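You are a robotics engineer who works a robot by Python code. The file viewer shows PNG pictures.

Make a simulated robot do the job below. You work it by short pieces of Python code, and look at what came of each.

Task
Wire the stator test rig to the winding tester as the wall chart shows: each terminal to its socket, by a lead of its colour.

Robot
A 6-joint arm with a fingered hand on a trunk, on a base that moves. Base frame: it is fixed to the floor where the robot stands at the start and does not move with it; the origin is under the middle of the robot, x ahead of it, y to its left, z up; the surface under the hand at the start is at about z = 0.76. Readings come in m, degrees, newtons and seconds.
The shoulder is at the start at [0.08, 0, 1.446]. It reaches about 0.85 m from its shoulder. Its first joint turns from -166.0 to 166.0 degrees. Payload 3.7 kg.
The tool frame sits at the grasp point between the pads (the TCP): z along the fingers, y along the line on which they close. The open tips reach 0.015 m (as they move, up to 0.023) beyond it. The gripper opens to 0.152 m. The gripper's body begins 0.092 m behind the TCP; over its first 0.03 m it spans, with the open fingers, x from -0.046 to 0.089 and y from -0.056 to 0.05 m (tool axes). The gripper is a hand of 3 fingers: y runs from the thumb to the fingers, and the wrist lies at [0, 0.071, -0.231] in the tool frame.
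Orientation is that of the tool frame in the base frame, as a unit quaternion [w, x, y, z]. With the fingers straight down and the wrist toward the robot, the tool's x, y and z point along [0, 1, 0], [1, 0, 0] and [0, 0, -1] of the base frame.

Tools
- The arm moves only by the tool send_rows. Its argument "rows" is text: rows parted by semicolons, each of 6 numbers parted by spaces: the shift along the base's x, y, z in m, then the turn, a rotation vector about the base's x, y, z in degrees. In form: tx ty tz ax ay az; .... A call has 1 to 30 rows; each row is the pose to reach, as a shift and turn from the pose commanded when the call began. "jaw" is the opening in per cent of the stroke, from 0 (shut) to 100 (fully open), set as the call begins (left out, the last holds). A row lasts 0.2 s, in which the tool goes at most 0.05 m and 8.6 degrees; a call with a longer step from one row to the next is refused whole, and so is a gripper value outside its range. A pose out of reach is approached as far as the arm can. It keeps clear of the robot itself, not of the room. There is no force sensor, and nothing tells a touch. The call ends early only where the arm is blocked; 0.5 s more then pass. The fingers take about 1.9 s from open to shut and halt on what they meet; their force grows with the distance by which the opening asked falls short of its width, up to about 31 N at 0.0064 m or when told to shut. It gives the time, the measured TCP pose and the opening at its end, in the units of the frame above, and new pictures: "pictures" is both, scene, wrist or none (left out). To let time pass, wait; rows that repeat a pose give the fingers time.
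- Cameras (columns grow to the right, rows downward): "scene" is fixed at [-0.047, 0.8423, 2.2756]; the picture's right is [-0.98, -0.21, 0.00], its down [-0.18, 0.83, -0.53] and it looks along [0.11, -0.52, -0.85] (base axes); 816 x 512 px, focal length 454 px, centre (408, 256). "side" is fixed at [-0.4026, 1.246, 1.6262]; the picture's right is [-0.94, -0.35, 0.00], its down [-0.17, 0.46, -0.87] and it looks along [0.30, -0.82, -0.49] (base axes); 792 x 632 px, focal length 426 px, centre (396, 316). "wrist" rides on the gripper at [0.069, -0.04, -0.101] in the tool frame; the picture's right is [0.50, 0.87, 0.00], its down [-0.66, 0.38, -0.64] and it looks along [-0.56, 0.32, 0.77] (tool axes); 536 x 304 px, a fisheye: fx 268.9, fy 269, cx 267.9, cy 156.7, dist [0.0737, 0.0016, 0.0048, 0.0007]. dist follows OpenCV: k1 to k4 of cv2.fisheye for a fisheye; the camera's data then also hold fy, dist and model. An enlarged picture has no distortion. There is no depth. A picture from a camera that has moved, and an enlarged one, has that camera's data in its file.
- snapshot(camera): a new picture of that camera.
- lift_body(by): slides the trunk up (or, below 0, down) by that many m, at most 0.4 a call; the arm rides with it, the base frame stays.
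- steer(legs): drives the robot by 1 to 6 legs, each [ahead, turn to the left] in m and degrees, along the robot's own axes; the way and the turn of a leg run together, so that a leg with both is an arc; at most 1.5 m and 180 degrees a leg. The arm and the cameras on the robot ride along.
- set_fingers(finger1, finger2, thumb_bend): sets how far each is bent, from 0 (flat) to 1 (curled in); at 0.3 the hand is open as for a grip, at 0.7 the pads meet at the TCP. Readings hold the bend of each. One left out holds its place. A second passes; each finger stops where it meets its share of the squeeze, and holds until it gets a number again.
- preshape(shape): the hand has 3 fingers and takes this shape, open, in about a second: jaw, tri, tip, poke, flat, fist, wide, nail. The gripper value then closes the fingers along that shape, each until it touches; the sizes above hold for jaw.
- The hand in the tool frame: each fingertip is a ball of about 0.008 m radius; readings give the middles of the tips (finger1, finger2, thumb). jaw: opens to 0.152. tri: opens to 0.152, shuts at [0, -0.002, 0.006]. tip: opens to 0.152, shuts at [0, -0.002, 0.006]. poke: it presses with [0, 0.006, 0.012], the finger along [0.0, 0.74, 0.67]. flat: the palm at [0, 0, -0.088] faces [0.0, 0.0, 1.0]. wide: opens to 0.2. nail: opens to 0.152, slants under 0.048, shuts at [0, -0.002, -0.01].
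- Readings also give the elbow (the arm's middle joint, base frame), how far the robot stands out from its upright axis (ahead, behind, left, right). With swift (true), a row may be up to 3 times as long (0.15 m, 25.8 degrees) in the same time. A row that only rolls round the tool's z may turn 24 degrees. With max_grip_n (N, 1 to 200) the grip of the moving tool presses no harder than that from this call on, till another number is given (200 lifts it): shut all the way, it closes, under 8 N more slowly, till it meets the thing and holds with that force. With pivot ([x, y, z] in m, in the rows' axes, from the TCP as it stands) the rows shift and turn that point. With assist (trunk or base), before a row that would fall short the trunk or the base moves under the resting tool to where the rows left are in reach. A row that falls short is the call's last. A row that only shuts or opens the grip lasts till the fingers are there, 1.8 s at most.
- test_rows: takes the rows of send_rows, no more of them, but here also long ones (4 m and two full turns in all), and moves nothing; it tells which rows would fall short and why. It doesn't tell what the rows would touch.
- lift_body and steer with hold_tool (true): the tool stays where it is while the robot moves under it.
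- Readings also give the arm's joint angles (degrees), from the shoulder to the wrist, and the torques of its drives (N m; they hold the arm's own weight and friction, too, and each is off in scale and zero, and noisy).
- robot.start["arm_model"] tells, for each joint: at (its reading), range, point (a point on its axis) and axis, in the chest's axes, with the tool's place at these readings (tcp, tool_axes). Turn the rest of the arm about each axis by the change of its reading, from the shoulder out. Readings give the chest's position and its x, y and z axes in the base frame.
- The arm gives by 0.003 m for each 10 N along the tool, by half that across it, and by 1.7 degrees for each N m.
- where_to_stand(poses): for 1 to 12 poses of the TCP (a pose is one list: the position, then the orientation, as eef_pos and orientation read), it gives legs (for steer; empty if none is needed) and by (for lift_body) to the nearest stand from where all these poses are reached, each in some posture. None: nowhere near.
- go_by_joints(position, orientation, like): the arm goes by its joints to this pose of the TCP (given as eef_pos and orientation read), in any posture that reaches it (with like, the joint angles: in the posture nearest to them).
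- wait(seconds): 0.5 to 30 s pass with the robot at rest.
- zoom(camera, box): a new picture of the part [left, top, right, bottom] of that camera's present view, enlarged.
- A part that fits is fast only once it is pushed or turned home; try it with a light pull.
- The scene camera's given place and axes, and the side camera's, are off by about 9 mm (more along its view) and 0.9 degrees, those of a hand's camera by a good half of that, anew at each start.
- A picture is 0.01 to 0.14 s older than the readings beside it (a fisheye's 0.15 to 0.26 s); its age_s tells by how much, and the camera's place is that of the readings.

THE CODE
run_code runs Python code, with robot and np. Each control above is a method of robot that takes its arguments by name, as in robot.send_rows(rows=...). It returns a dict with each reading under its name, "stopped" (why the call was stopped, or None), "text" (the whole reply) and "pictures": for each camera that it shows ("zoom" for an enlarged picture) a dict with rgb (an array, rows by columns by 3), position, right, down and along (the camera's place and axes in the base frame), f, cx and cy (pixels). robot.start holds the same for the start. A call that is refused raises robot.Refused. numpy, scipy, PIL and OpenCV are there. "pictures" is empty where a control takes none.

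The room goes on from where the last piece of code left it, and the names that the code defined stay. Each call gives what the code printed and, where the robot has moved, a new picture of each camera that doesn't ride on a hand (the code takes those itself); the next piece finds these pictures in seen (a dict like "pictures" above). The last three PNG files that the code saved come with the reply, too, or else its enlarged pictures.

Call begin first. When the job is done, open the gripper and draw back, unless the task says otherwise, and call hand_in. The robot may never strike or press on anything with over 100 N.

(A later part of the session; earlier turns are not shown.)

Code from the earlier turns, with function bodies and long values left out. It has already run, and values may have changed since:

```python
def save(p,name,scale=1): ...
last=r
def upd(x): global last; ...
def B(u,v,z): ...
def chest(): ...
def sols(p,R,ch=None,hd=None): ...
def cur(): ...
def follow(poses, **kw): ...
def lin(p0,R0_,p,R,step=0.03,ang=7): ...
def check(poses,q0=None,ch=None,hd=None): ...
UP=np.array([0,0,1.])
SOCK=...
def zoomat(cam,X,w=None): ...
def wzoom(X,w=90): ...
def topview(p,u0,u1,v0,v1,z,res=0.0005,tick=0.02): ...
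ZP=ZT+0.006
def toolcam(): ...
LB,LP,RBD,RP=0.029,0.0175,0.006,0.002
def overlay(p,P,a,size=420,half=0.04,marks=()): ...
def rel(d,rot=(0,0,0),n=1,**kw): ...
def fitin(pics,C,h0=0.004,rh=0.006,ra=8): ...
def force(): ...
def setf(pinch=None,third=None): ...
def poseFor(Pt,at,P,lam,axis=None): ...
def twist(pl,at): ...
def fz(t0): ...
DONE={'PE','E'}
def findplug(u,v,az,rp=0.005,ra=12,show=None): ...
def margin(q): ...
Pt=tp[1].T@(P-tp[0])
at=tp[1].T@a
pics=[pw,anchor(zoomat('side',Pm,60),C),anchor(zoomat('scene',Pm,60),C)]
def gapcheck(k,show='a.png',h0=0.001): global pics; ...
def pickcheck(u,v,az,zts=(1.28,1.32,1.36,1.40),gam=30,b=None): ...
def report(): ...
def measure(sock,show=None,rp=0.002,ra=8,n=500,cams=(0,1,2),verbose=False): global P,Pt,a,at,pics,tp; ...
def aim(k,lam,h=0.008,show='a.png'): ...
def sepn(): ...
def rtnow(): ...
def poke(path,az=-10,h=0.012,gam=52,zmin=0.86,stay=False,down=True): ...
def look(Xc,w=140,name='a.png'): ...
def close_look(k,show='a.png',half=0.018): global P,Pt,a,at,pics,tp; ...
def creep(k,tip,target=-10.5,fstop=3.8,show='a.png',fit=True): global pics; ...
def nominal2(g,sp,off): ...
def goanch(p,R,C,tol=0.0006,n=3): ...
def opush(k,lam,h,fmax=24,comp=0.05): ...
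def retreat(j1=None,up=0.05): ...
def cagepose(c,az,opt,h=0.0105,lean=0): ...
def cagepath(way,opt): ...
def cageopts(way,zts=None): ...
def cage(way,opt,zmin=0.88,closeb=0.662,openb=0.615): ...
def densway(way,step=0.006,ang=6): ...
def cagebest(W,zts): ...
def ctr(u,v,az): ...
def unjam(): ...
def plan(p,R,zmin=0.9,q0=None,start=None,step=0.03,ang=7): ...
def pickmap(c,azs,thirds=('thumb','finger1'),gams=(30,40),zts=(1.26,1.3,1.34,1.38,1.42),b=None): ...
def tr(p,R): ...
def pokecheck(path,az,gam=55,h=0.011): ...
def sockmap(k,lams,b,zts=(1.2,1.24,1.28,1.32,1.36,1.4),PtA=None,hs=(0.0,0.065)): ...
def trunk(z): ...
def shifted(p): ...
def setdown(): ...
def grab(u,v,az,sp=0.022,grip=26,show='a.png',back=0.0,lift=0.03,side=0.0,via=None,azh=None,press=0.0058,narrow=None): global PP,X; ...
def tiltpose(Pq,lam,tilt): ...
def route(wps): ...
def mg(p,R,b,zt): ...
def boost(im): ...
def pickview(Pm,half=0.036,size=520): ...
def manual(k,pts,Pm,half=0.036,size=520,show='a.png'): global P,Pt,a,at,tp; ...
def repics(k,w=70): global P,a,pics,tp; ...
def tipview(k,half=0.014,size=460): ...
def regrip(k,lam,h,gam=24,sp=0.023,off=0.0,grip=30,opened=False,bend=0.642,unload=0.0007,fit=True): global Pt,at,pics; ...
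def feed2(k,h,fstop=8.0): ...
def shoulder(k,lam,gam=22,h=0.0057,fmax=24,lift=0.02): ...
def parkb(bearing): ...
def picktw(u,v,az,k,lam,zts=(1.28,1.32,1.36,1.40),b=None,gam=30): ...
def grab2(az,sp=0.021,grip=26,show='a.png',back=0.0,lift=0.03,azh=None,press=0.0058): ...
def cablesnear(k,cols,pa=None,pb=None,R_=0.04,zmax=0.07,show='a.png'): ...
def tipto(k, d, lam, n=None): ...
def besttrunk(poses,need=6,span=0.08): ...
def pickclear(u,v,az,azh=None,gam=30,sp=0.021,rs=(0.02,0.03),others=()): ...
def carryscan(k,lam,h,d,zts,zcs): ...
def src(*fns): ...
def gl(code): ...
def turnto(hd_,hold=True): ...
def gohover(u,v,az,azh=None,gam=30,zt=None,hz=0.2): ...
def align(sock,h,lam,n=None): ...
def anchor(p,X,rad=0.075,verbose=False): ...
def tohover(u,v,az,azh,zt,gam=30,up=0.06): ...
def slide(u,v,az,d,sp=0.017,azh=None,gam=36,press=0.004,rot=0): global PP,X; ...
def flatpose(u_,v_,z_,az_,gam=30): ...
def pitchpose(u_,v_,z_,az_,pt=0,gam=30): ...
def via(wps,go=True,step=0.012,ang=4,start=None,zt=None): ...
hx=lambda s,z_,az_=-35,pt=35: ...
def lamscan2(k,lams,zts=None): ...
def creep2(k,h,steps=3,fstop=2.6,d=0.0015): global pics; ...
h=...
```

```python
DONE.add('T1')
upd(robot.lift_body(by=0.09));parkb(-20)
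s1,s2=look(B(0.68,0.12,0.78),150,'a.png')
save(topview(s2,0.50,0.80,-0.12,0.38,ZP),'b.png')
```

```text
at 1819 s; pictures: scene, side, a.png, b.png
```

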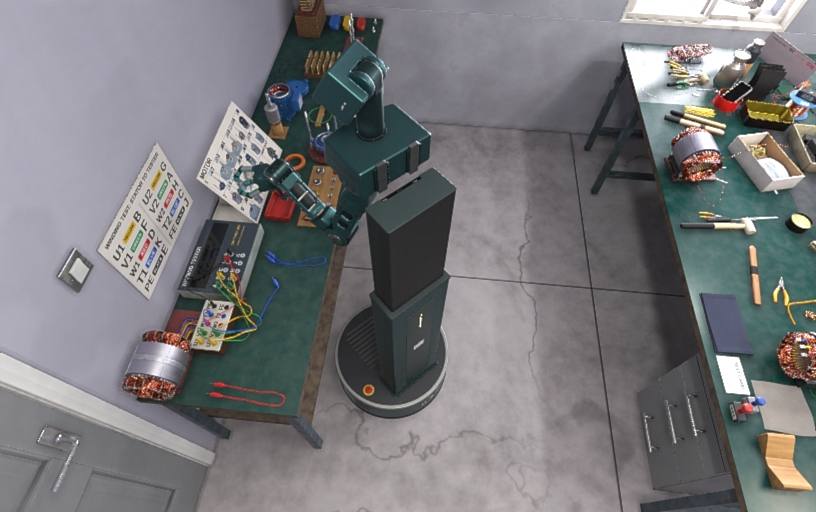

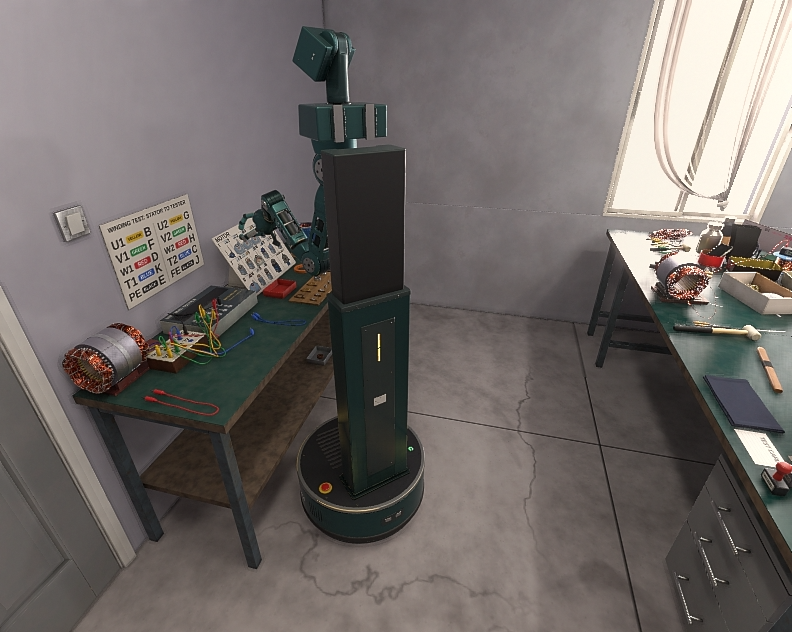

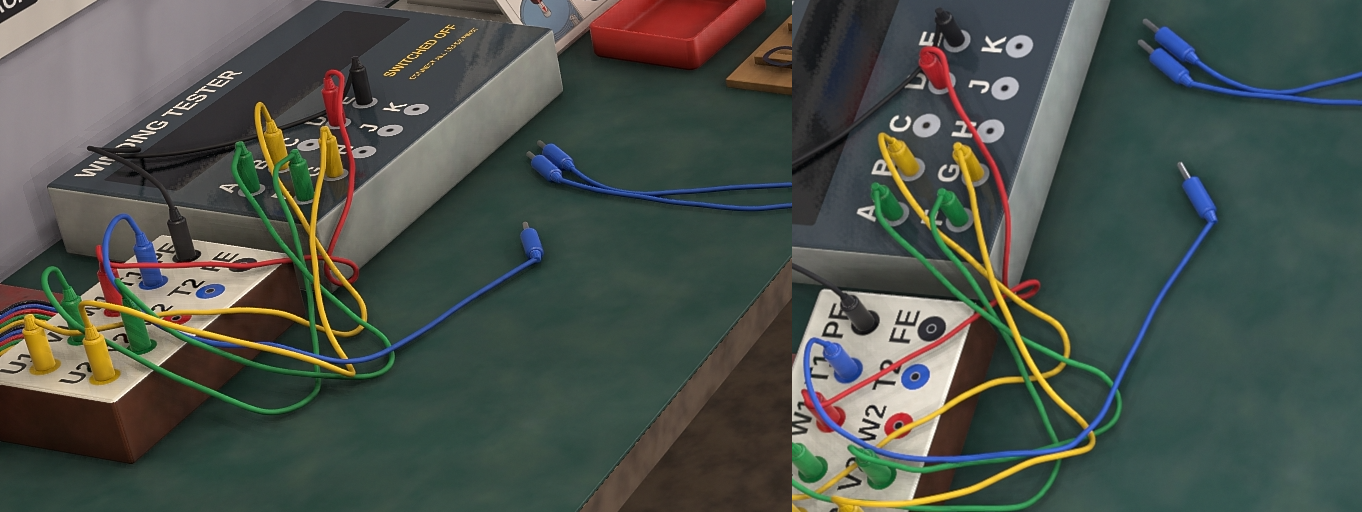

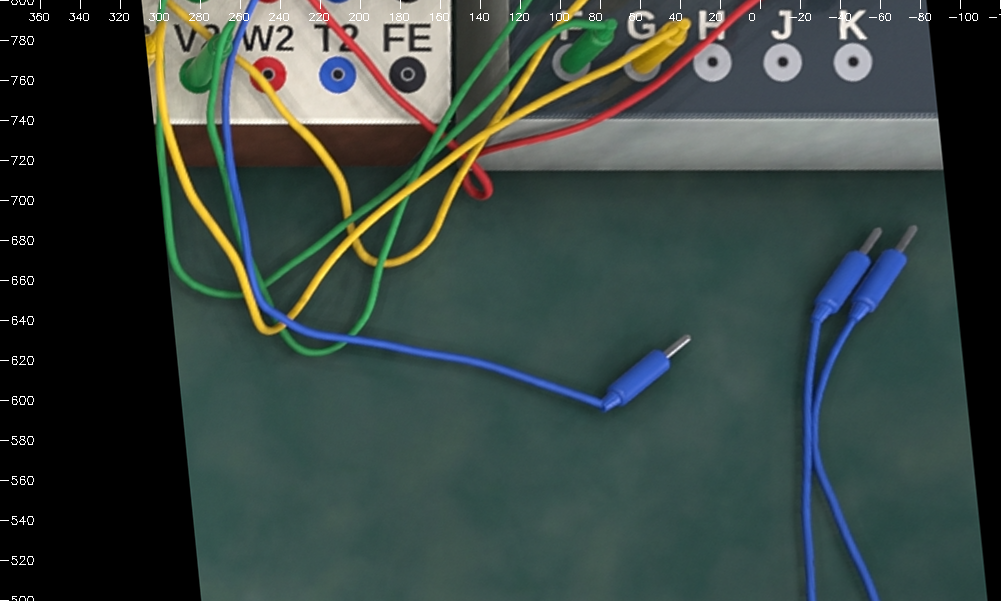

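```python
pl=findplug(0.620,0.048,-50);u,v,az=pl[:3]
pickcheck(u,v,az,zts=(1.28,1.32),gam=31)
setf(0.56,0.56);setf(0.644,0.6)
tohover(u,v,az,az,1.30,gam=31)
off=grab(u,v,az,sp=0.0215,azh=az,narrow=0.648,press=0.0052);print(off)
```

```text
plug [  0.6207   0.0496 -50.7052   0.6474]
1.28 [[([-90, 5, 0, 69, -97, -97, -75], 18, 0.029)], [([-90, 2, 0, 87, -99, -95, -90], 20, 0.089)]]
1.32 [[([-90, 9, 0, 54, -96, -99, -64], 16, 0.029)], [([-90, 4, 0, 76, -98, -97, -80], 18, 0.089)]]
via [-89.   2.   0.  92. -99. -94. -95.] 21
hover q [-90.1, 4.6, 0.0, 72.8, -97.5, -97.5, -78.2]
wrist fit [  0.6175   0.0504 -50.445    0.7932]
wrist fit [  0.6206   0.0498 -50.4839   0.8537]
wrist fit [  0.6205   0.0498 -50.6174   0.8585]
at [-0.9 -0.6  0.6]
down [ 0.7  0.7 -1.4] [0.65, 0.65] sep 29.9 F 9.6
closed [ 2.8  0.4 -1.8] [0.66, 0.66] sep 23.8 F 10.4
again [ 2.2 -1.8 -1.1] [0.67, 0.67] sep 20.7 F 4.7
up [ 1.5 -2.6  8.7] [0.66, 0.67] sep 23.8 F -1.2
[[0.0129, 0.0073, 0.009], [-0.0107, 0.0054, 0.0066], [0.0002, -0.0282, 0.0061]]
inhand sc 0.34 gamma 31.4 yaw -1.4 sp 20.4 off 4.5 side -0.8
4.475443441202316
at 1845 s; pictures: scene, side, a.png
```

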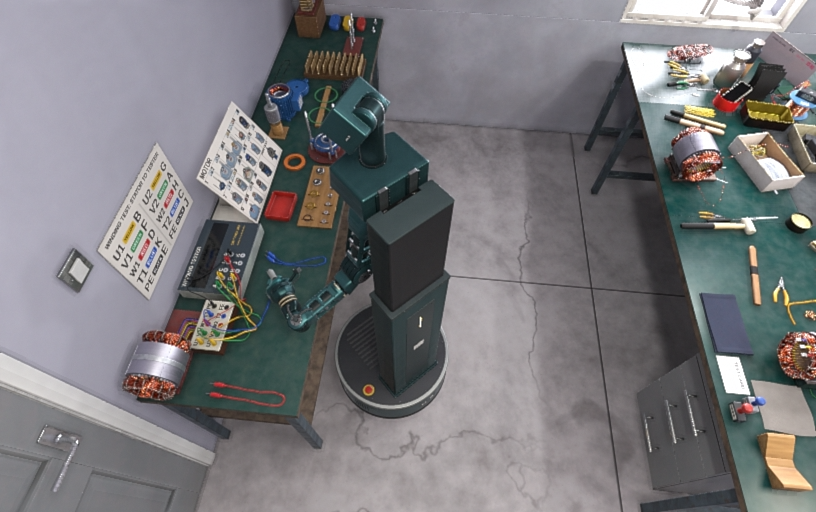

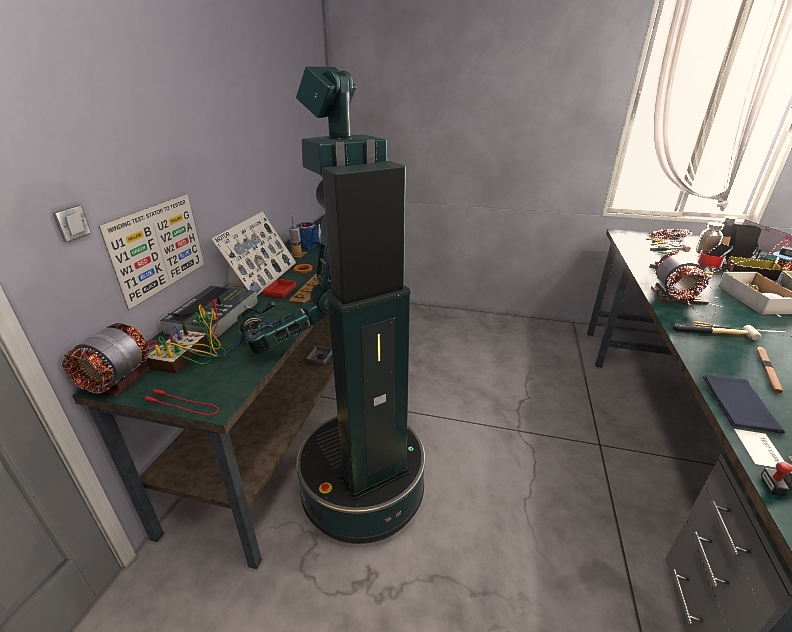

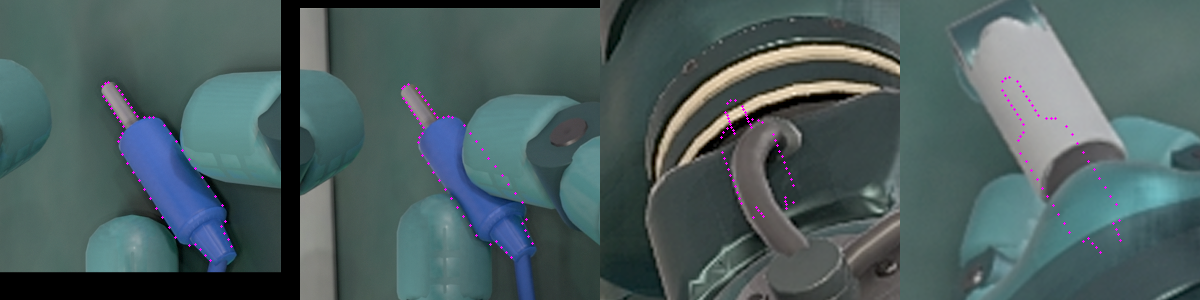

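```python
setf(None,0.64)
via([(0.62,0.09,0.81,-50,0,31)])
upd(robot.lift_body(by=float(1.465-chest()[0][2])));upd(robot.wait(seconds=0.5))
via([(0.70,0.12,1.12,-45,0,31),(0.76,0.11,1.17,-45,-10,31)],step=0.015)
look(B(0.76,0.17,0.92),190,'a.png')
for zz in (1.0,1.03,1.06):
  for lam in (250,270,290):
    p,R=poseFor(Pt,at,B(0.84,0.0,zz),lam);print(zz,lam,[round(margin(q)) for q in sols(p,R)],end='; ')
```

```text
{'ok': np.True_, 'margin': np.float64(17.9), 'clear': (0.05994400262434279, 'table', 0), 'jump': 1, 'q': array([-90.7,   8.1,   0. ,  70.8, -97.8, -97.1, -79.8])}
sep 23.79768896342668 [0.66, 0.67, 0.64]
{'ok': np.True_, 'margin': np.float64(19.5), 'clear': (0.20808810147639384, 'wall', 0), 'jump': 3, 'q': array([ -77.5,   28.1,    0. ,   91.8,  -82.7,  -79.5, -120.6])}
sep 23.53401793149653 [0.66, 0.67, 0.64]
1.0 250 []; 1.0 270 []; 1.0 290 []; 1.03 250 []; 1.03 270 []; 1.03 290 []; 1.06 250 []; 1.06 270 []; 1.06 290 [];
at 1855 s; pictures: scene, side, a.png
```

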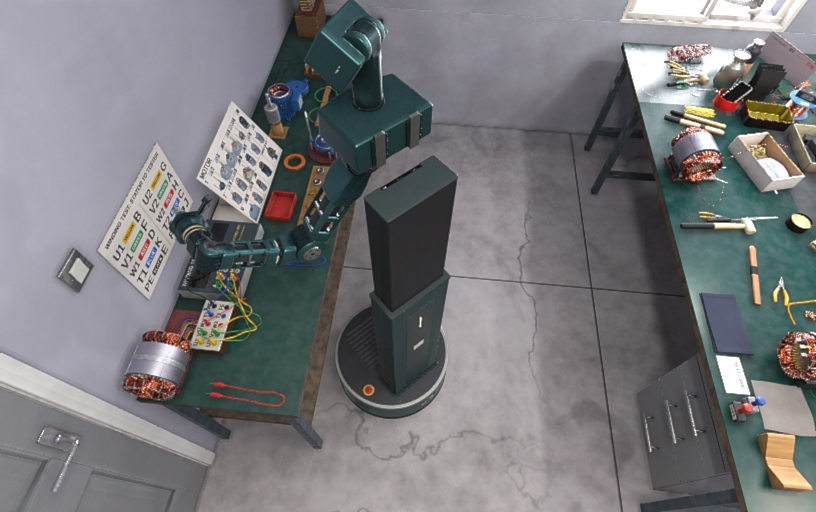

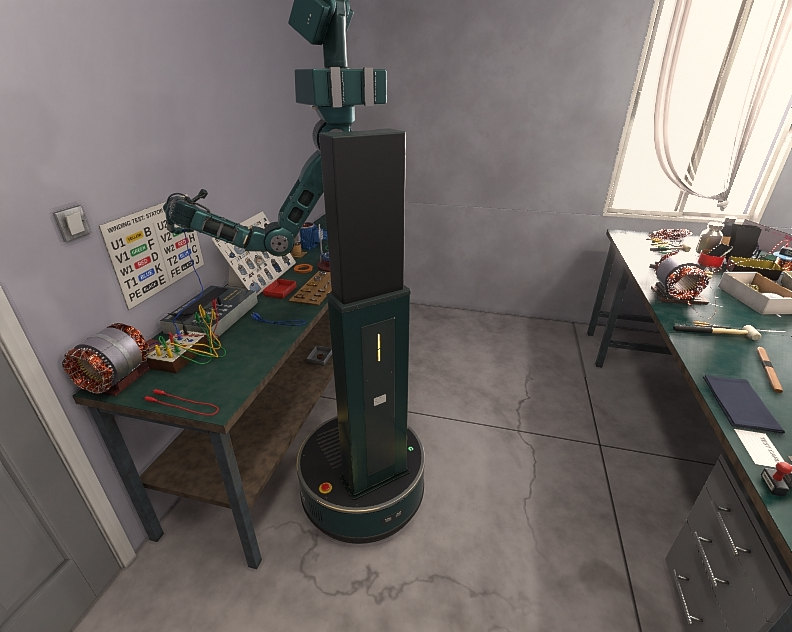

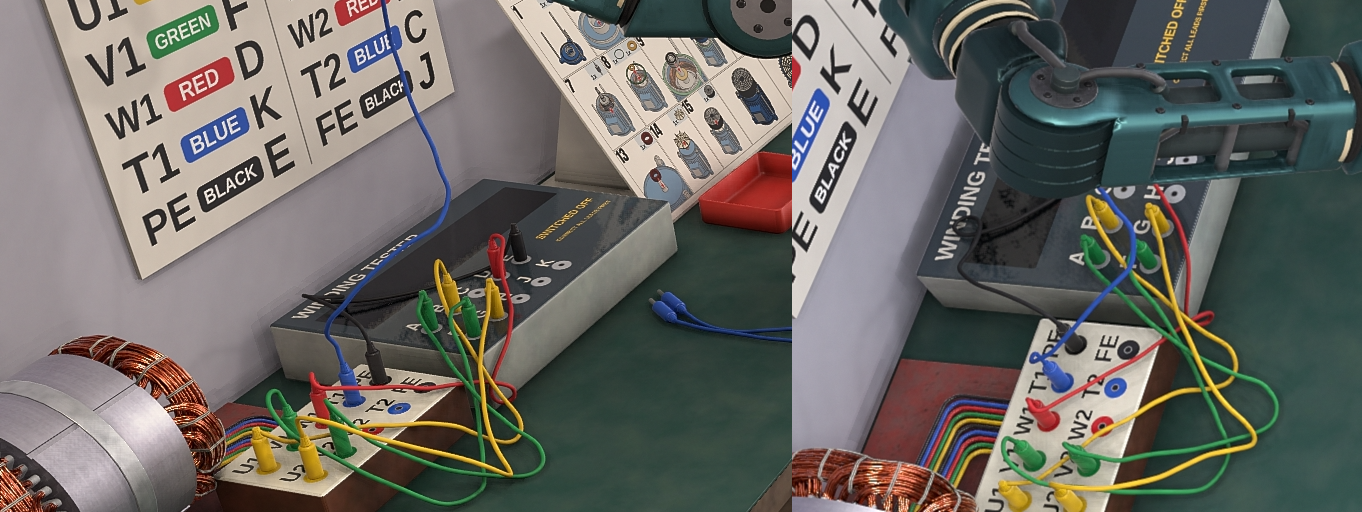

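```python
for lam in (225,235,250):
    print(lam,[((u_,z_),max([round(margin(q)) for q in sols(*poseFor(Pt,at,B(u_,-0.02,z_),lam)) if q[5]<0],default=-1)) for u_ in (0.78,0.80,0.82,0.84) for z_ in (0.93,0.96,0.99)])
for w in [(0.80,0.06,1.12,-70,-35,31),(0.82,0.04,1.10,-70,-40,31),(0.82,0.02,1.06,-95,-60,31),(0.80,0.02,1.06,-95,-60,31),(0.83,0.05,1.10,-55,-35,31)]:
    print(w,[(q.round().tolist(),round(margin(q))) for q in sols(*pitchpose(*w)) if q[5]<0])
```

```text
225 [((0.78, 0.93), 20), ((0.78, 0.96), 13), ((0.78, 0.99), 7), ((0.8, 0.93), 16), ((0.8, 0.96), 18), ((0.8, 0.99), 11), ((0.82, 0.93), -1), ((0.82, 0.96), 11), ((0.82, 0.99), 17), ((0.84, 0.93), -1), ((0.84, 0.96), -1), ((0.84, 0.99), -1)]
235 [((0.78, 0.93), 22), ((0.78, 0.96), 17), ((0.78, 0.99), 10), ((0.8, 0.93), 0), ((0.8, 0.96), 18), ((0.8, 0.99), 16), ((0.82, 0.93), -1), ((0.82, 0.96), -1), ((0.82, 0.99), 12), ((0.84, 0.93), -1), ((0.84, 0.96), -1), ((0.84, 0.99), -1)]
250 [((0.78, 0.93), 1), ((0.78, 0.96), 19), ((0.78, 0.99), 18), ((0.8, 0.93), -1), ((0.8, 0.96), -1), ((0.8, 0.99), 13), ((0.82, 0.93), -1), ((0.82, 0.96), -1), ((0.82, 0.99), -1), ((0.84, 0.93), -1), ((0.84, 0.96), -1), ((0.84, 0.99), -1)]
(0.8, 0.06, 1.12, -70, -35, 31) [([-64.0, 49.0, 0.0, 59.0, -65.0, -96.0, -107.0], 19)]
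(0.82, 0.04, 1.1, -70, -40, 31) [([-59.0, 52.0, 0.0, 51.0, -59.0, -92.0, -104.0], 23)]
(0.82, 0.02, 1.06, -95, -60, 31) []
(0.8, 0.02, 1.06, -95, -60, 31) [([-50.0, 57.0, 0.0, 38.0, -39.0, -100.0, -86.0], 15)]
(0.83, 0.05, 1.1, -55, -35, 31) [([-61.0, 45.0, 0.0, 63.0, -59.0, -81.0, -114.0], 34)]
at 1855 s; pictures: none, as the robot has not moved
```

```python
def thru(poses,go=True,step=0.012,ang=4):
    cc=[];p_,R_=cur()
    for pn,Rn in poses: cc+=lin(p_,R_,pn,Rn,step,ang);p_,R_=pn,Rn
    ck=check(cc);print(ck,'twist',round(twist(cc,at)))
    if go:
        if not ck['ok']: raise Exception('refused')
        follow(cc);upd(robot.wait(seconds=0.5));print('sep',sepn(),last['bend'])
thru([pitchpose(0.84,0.05,1.11,-55,-35,31),poseFor(Pt,at,B(0.818,-0.02,0.995),228)])
look(B(0.78,0.1,0.88),170,'a.png')
```

```text
{'ok': np.True_, 'margin': np.float64(16.1), 'clear': (0.09073549000090791, 'wall', 0), 'jump': 5, 'q': array([-33.5,  50.4,   0. ,  42.7,  -6.9, -98.5, -61.4])} twist 75
sep 23.53401793149653 [0.66, 0.68, 0.64]
at 1863 s; pictures: scene, side, a.png
```

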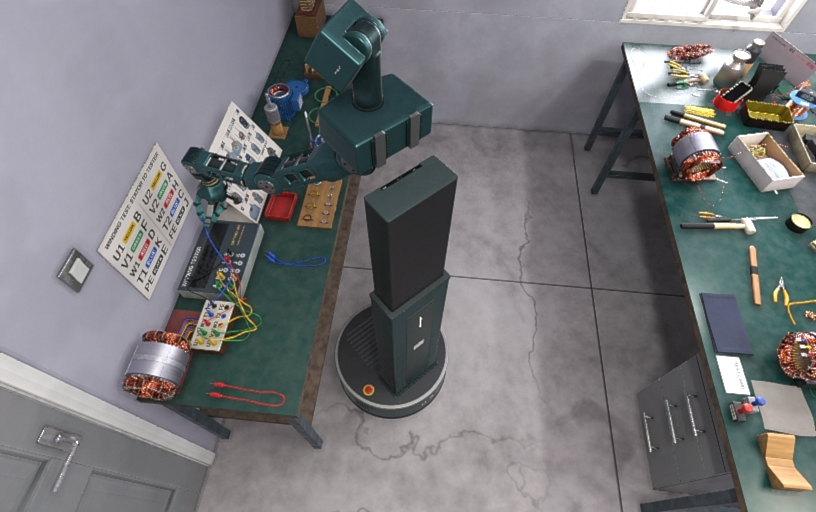

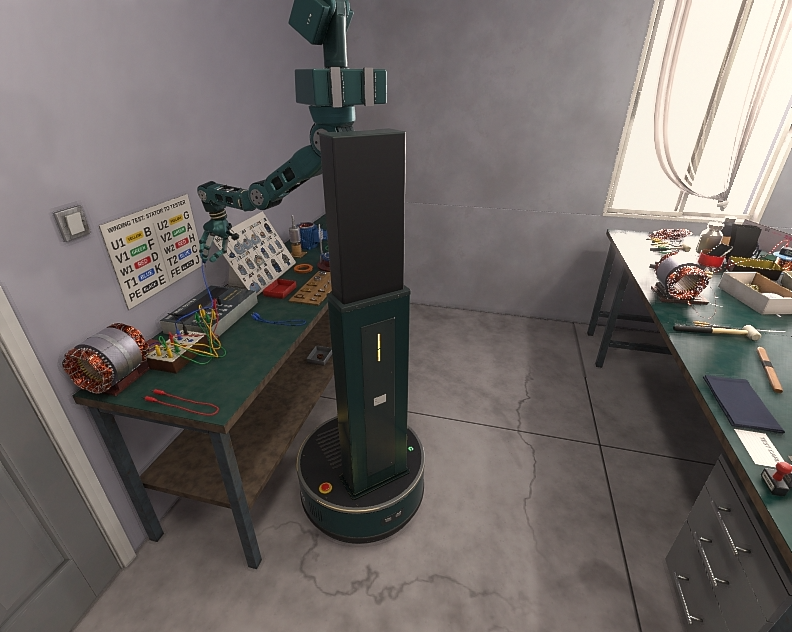

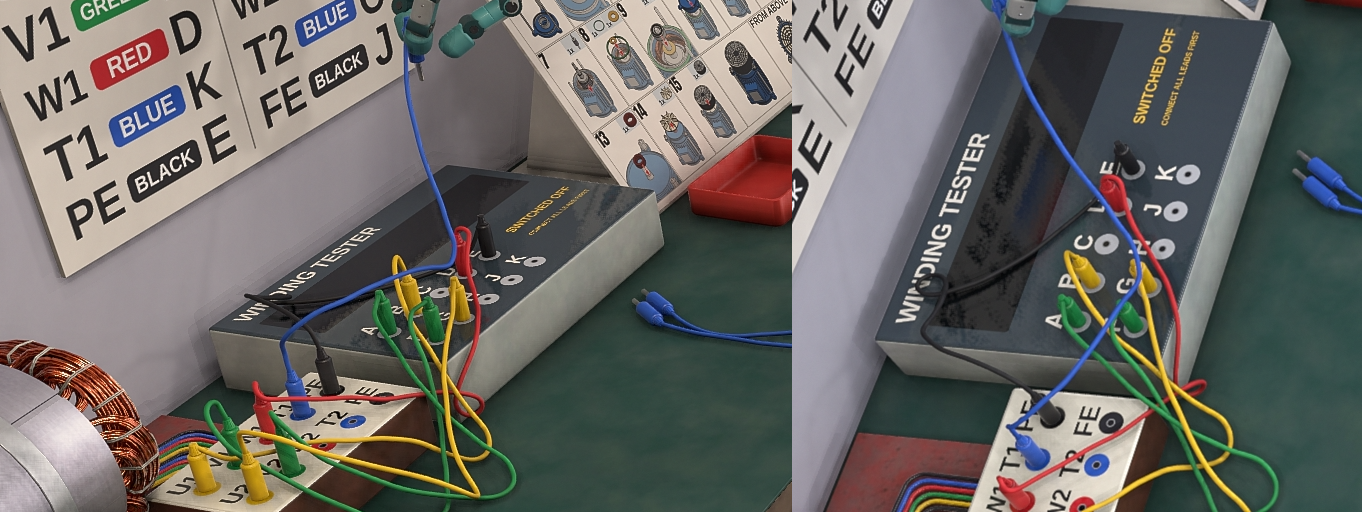

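```python
thru([poseFor(Pt,at,B(0.72,-0.02,0.985),250),poseFor(Pt,at,B(0.70,-0.02,0.93),258)])
look(B(0.74,0.1,0.83),140,'a.png')
lamscan2('K',range(240,291,10),[1.36,1.40,1.44])
```

```text
{'ok': np.True_, 'margin': np.float64(6.4), 'clear': (0.13037417466769197, 'poster5', 0), 'jump': 6, 'q': array([-29.8,  31.4,   0. ,  65.5,  -8.8, -97.5, -95.4])} twist -30
sep 23.53401793149653 [0.66, 0.68, 0.64]
240 (10.0, 'tester') (9.5, 'tester') [[16, 13], [26, 22], [9, 18]]
250 (10.0, 'tester') (9.5, 'tester') [[20, 17], [21, 27], [-1, 6]]
260 (10.0, 'tester') (8.6, 'E') [[25, 21], [10, 18], [-1, -1]]
270 (10.0, 'tester') (7.5, 'E') [[19, 24], [-1, 5], [-1, -1]]
280 (10.0, 'tester') (7.2, 'E') [[7, 15], [-1, -1], [-1, -1]]
290 (10.0, 'tester') (8.3, 'E') [[-1, -1], [-1, -1], [-1, -1]]
at 1867 s; pictures: scene, side, a.png
```

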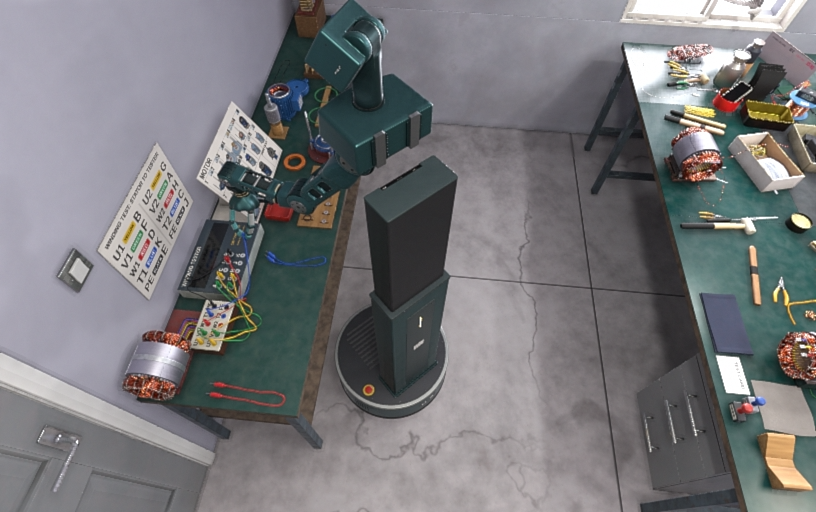

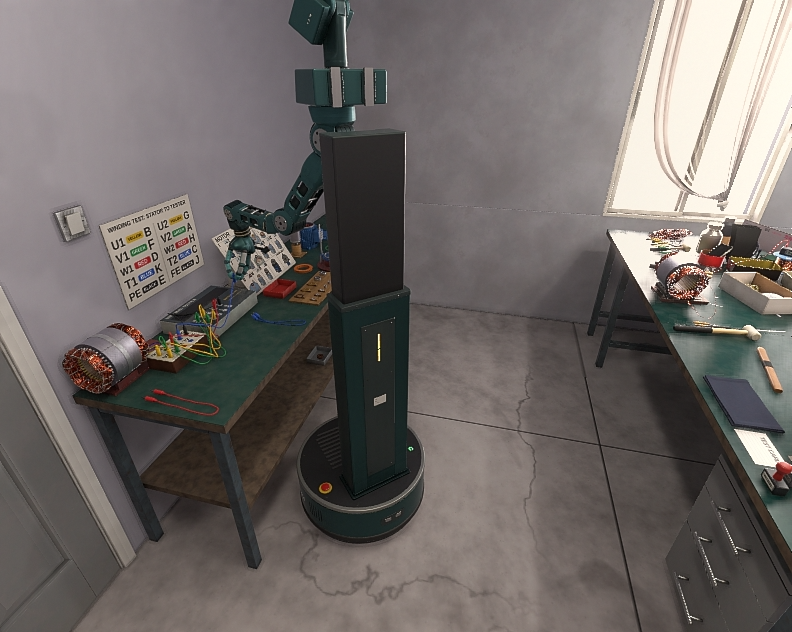

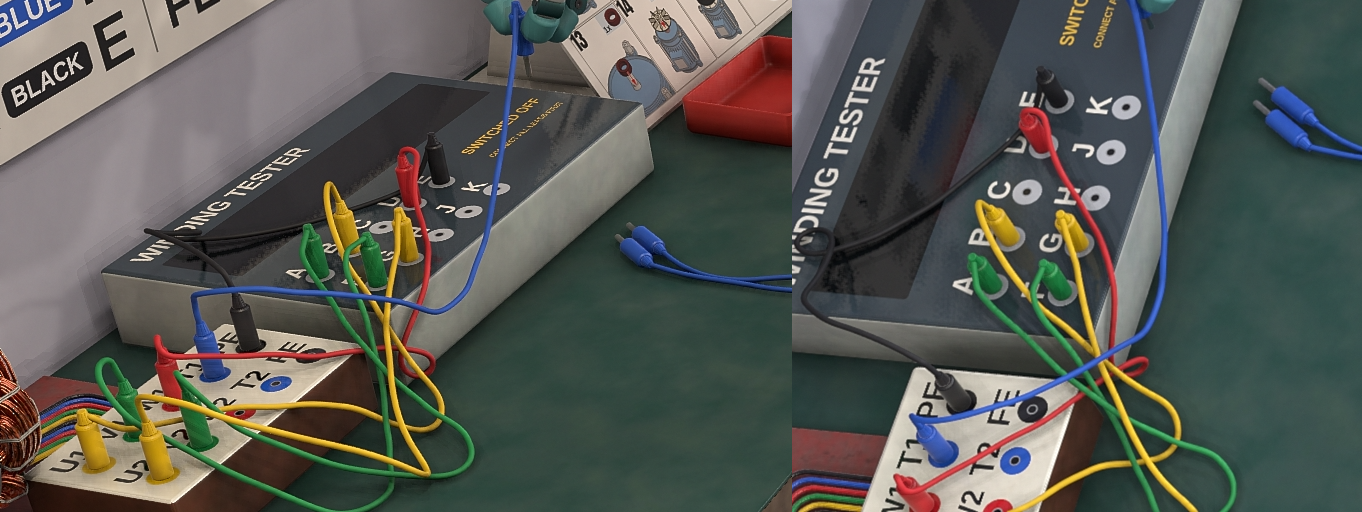

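```python
upd(robot.lift_body(by=-0.04));upd(robot.wait(seconds=0.5))
thru([poseFor(Pt,at,SOCK['K']+UP*(LP+0.052),250)])
upd(robot.lift_body(by=-0.034));upd(robot.wait(seconds=0.5))
tip=measure('K','b.png',rp=0.003,ra=10,n=1000);report()
tip=aim('K',250,h=0.006);report()
rel(-B(tip[0],tip[1],tip[2]-3)*0.001,n=1)
tip=close_look('K')
```

```text
{'ok': np.True_, 'margin': np.float64(18.8), 'clear': (0.10525398143187081, 'poster3', 0), 'jump': 4, 'q': array([-31.8,  38.6,   0. ,  51.5,  -8.5, -92.4, -84.6])} twist 8
sep 23.53401793149653 [0.66, 0.68, 0.64]
K tip [ 1.3  1.2 17.5] tilt [0.3 0.7] sc 0.38 moved 2.0mm 0.8deg [3, 4, 5] [0.66, 0.68, 0.64]
gamma 30.6 yaw -1.7 sp 21.5 off 4.8 side -2.3
K tip [ 0.6 -1.3  6.6] tilt [ 0.7 -0.1] sc 0.38 moved 1.6mm 0.6deg [3, 4, 5] [0.66, 0.68, 0.64]
K tip [-0.3  0.2  5.9] tilt [-0.1 -0.2] sc 0.40 moved 0.4mm 0.3deg [3, 4, 5] [0.66, 0.68, 0.64]
gamma 30.6 yaw -2.0 sp 21.3 off 5.2 side -0.8
K close tip [0.3 0.2 2.9] tilt [-0.5 -0.4] sc 0.37
at 1876 s; pictures: scene, side, b.png, a.png
```

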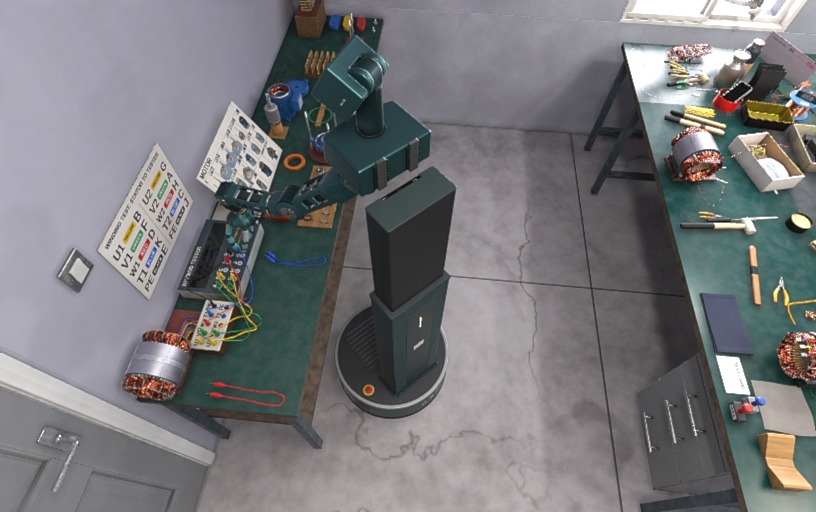

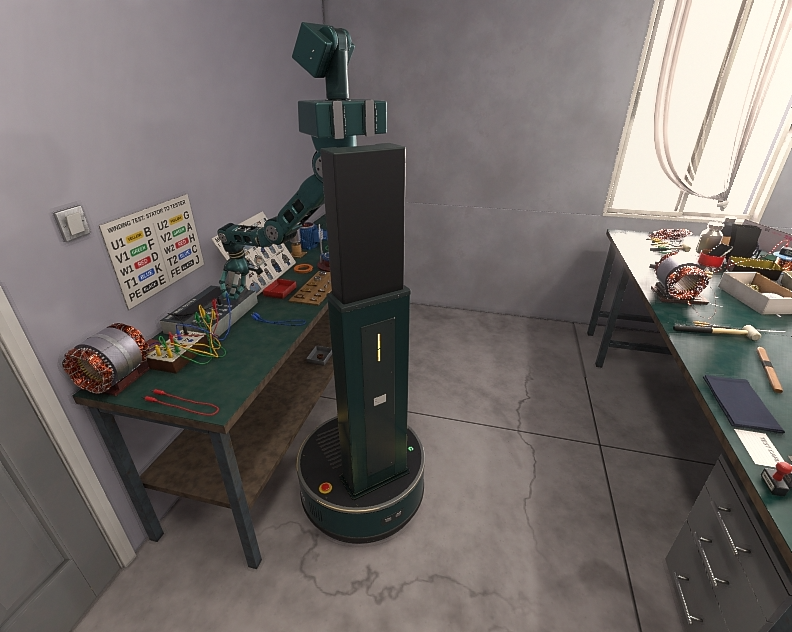

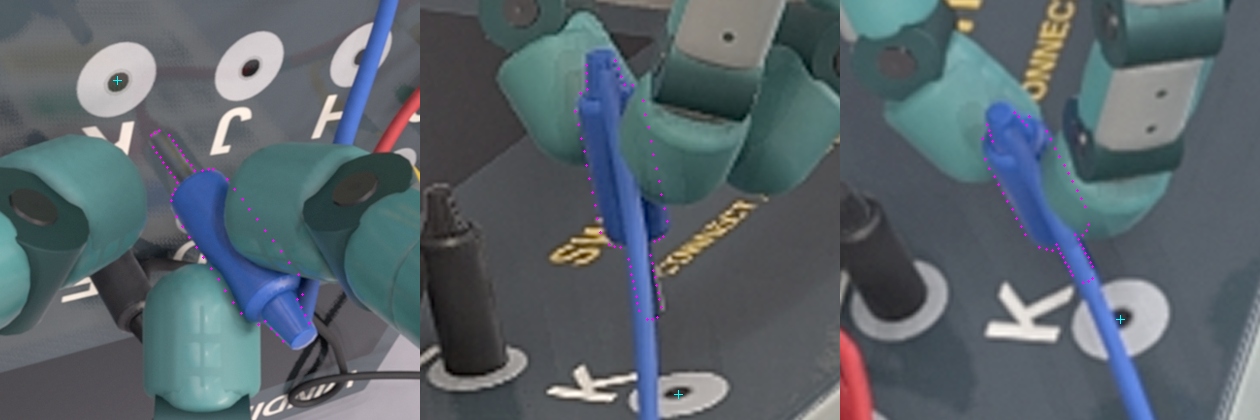

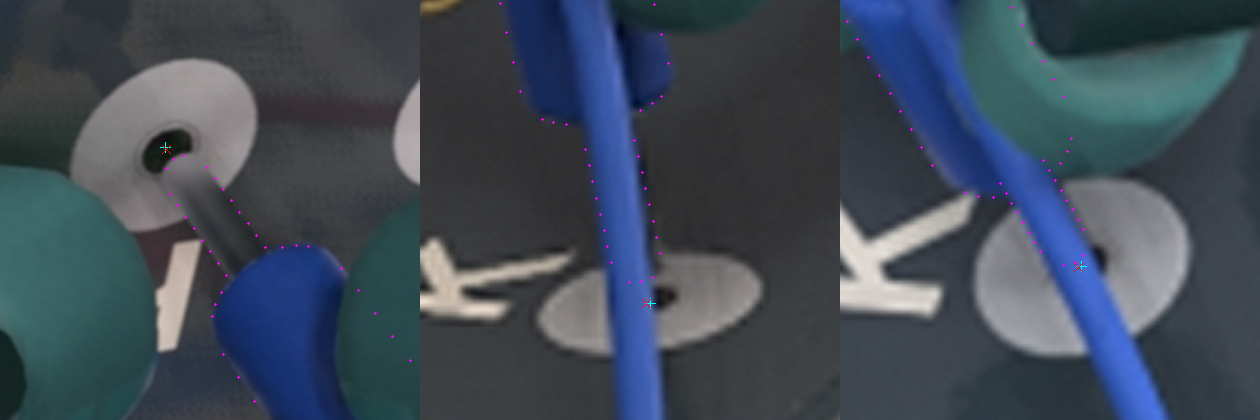

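```python
h=creep('K',np.array([0.3,0.2,2.9]),target=-5.5,fstop=3.0)
```

```text
creep ['0.7/-0.2N/23.5', '-1.9/0.4N/23.5', '-3.2/-0.5N/23.5', '-4.8/3.5N/23.5']
gap 13.2 [-0.6  0.6] 0.33
at 1880 s; pictures: scene, side, a.png
```

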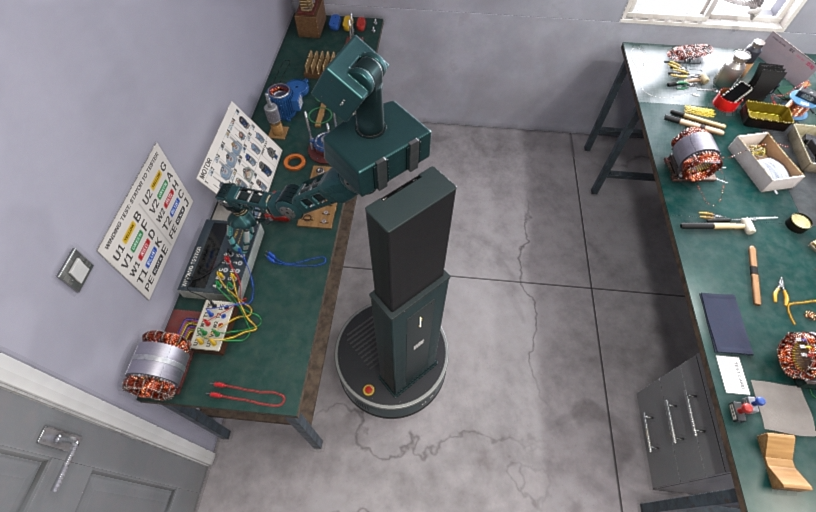

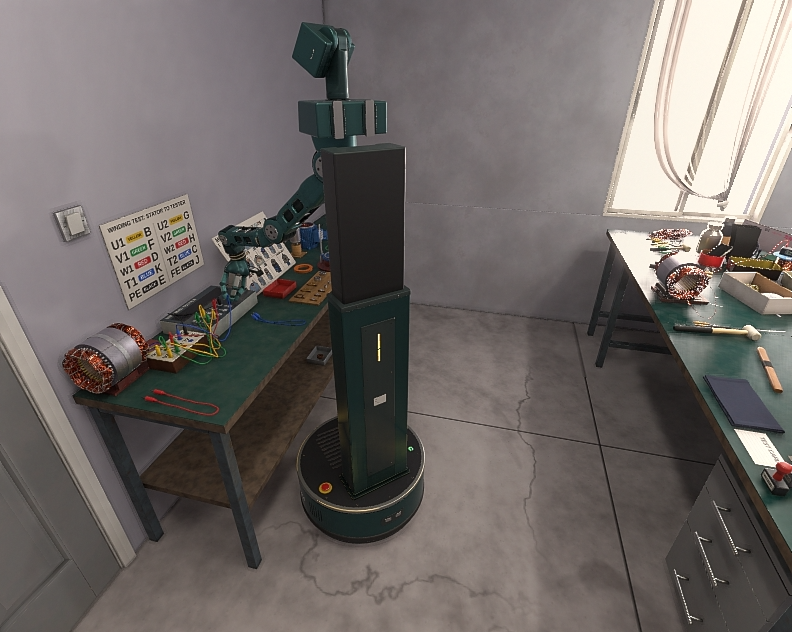

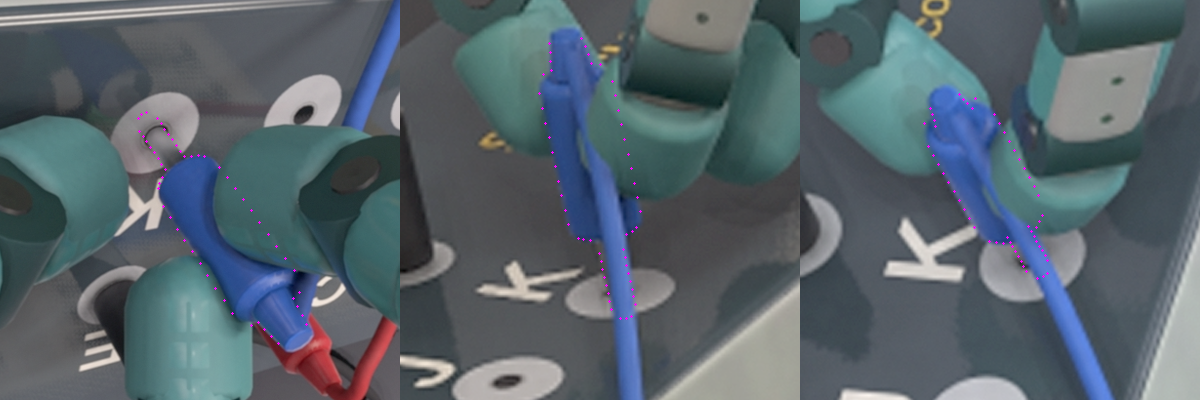

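```python
h=regrip('K',250,h,gam=26,sp=0.022);print(h,sepn())
if 21<sepn()<24.2:
    h=feed2('K',h);print(h);g=gapcheck('K',h0=h)
```

```text
gap 13.3 [-1.2 -1.1] 0.38
clear (7.8, 'E') (5.7, 'tester') 17.3
goanch [ 0.1 -0.3 -0. ] 2
[0.66, 0.67, 0.64] sep 20.6
0.01330612814207999 20.340353979220712
at 1886 s; pictures: scene, side, b.png
```

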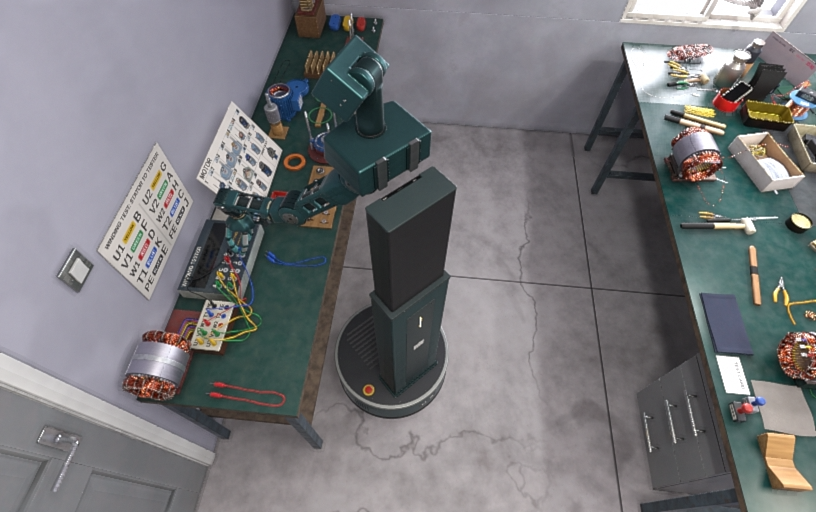

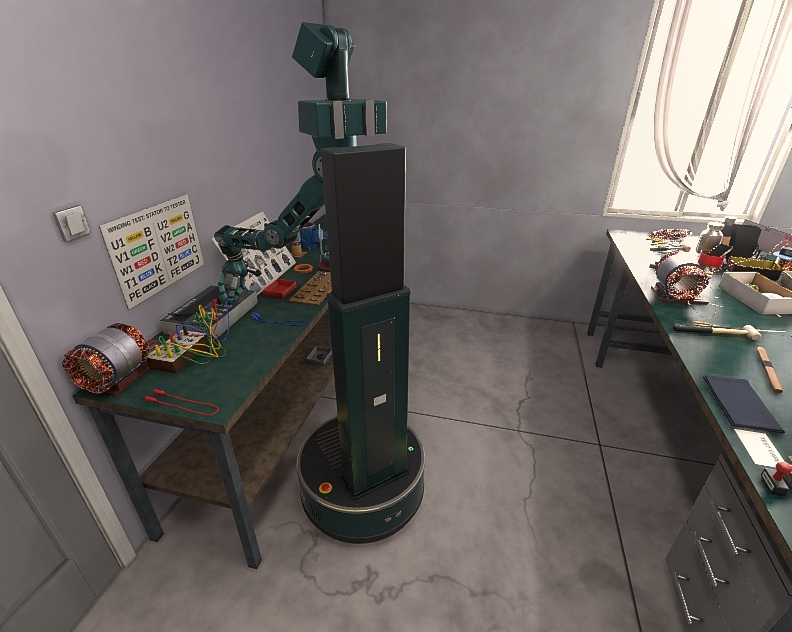

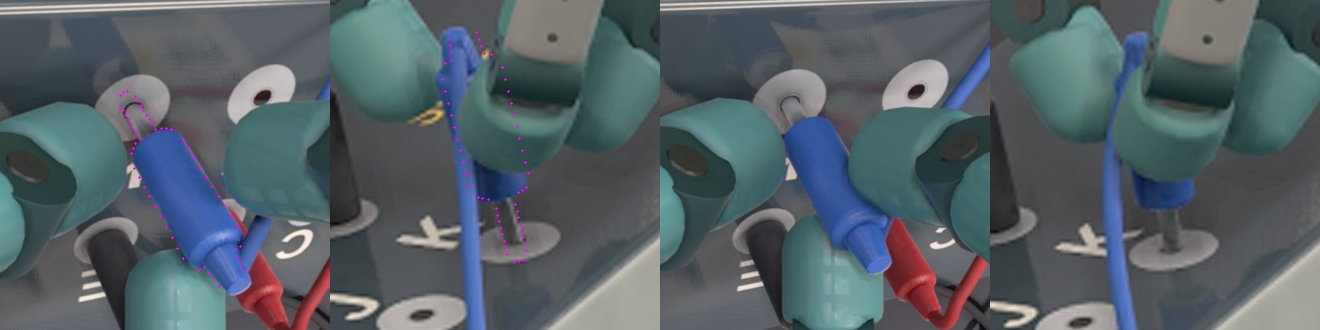

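```python
h=feed2('K',h);print(h);g=gapcheck('K',h0=h)
```

```text
feed ['-0.9/-0.3N/20.3', '-4.8/-0.2N/20.3', '-6.4/2.1N/20.3', '-7.0/5.8N/20.3', '-8.4/9.5N/20.3']
0.004868675693437855
K gap 5.3 [0.5 1.3] 0.22
at 1890 s; pictures: scene, side, a.png
```

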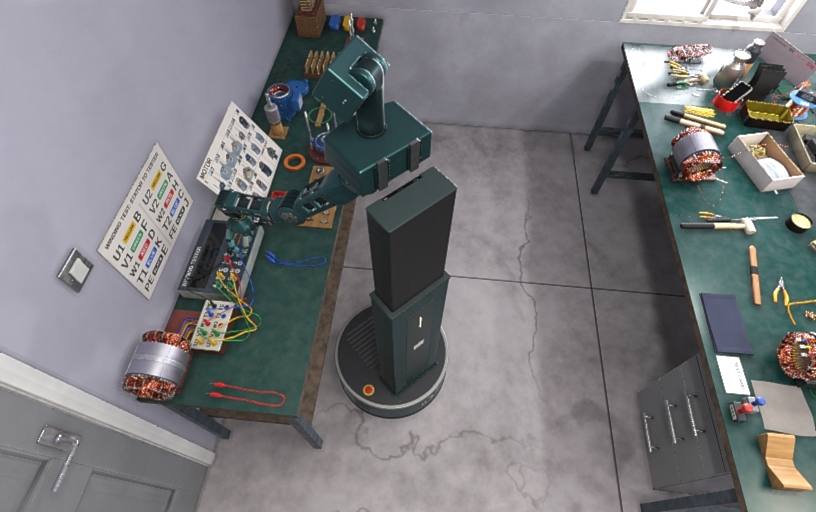

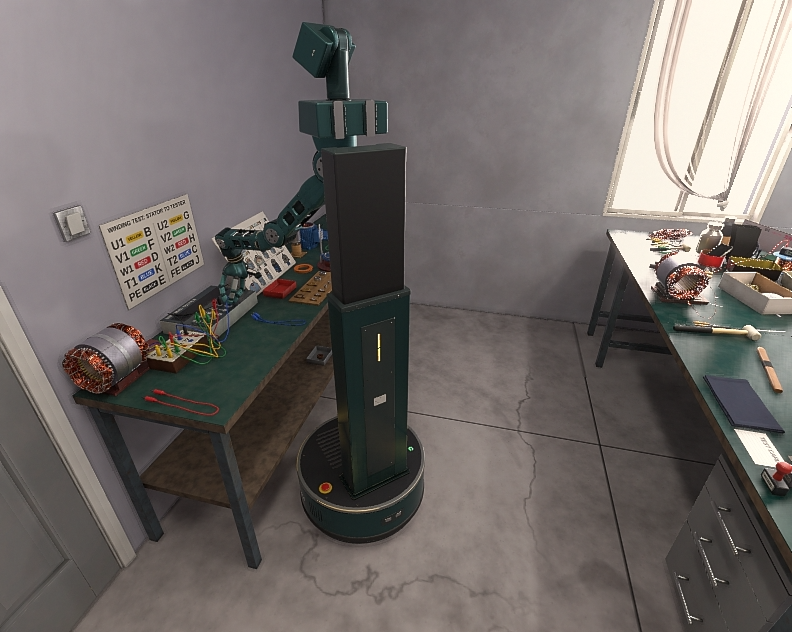

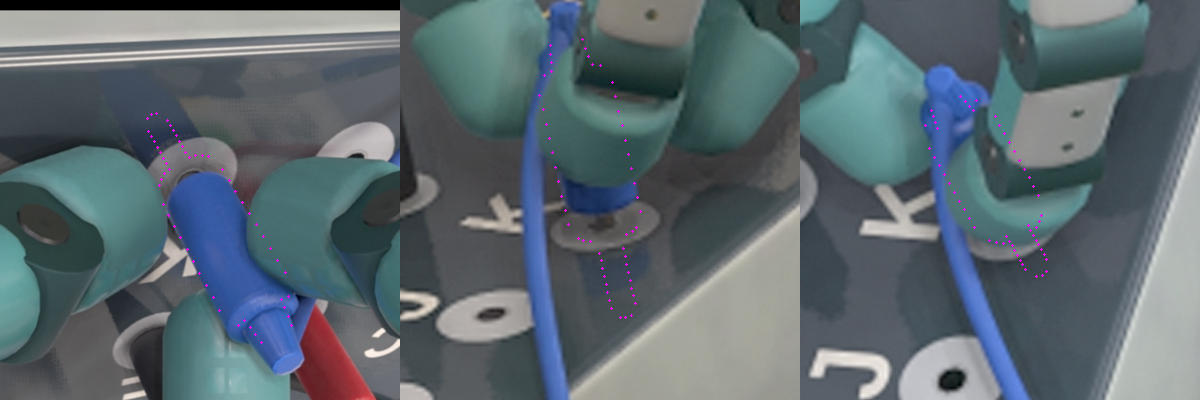

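```python
r=shoulder('K',250)
```

```text
clear (9.2, 'E') (14.5, 'E') 19.2
goanch [-0.1 -0.4  0.9] 2
[0.7, 0.71, 0.64] sep 13.2
3:5N/-1.9/-0.8/14.8 6:9N/-2.1/-0.7/14.8 9:15N/-1.4/-0.5/13.5 12:12N/-5.9/-0.5/14.4 15:19N/-5.9/-1.4/13.8 18:25N/-6.1/-1.6/13.8 21:30N/-6.0/-0.3/14.1 24:35N/-7.2/-1.0/14.6
drop 5.4, unloaded F 3.4 z -5.6 [[0.007, 0.0035, 0.0063], [-0.007, 0.0034, 0.0056], [-0.0004, -0.0204, 0.0054]]
K gap 0.3 [0.7 0.6] 0.28
at 1908 s; pictures: scene, side, b.png, a.png
```

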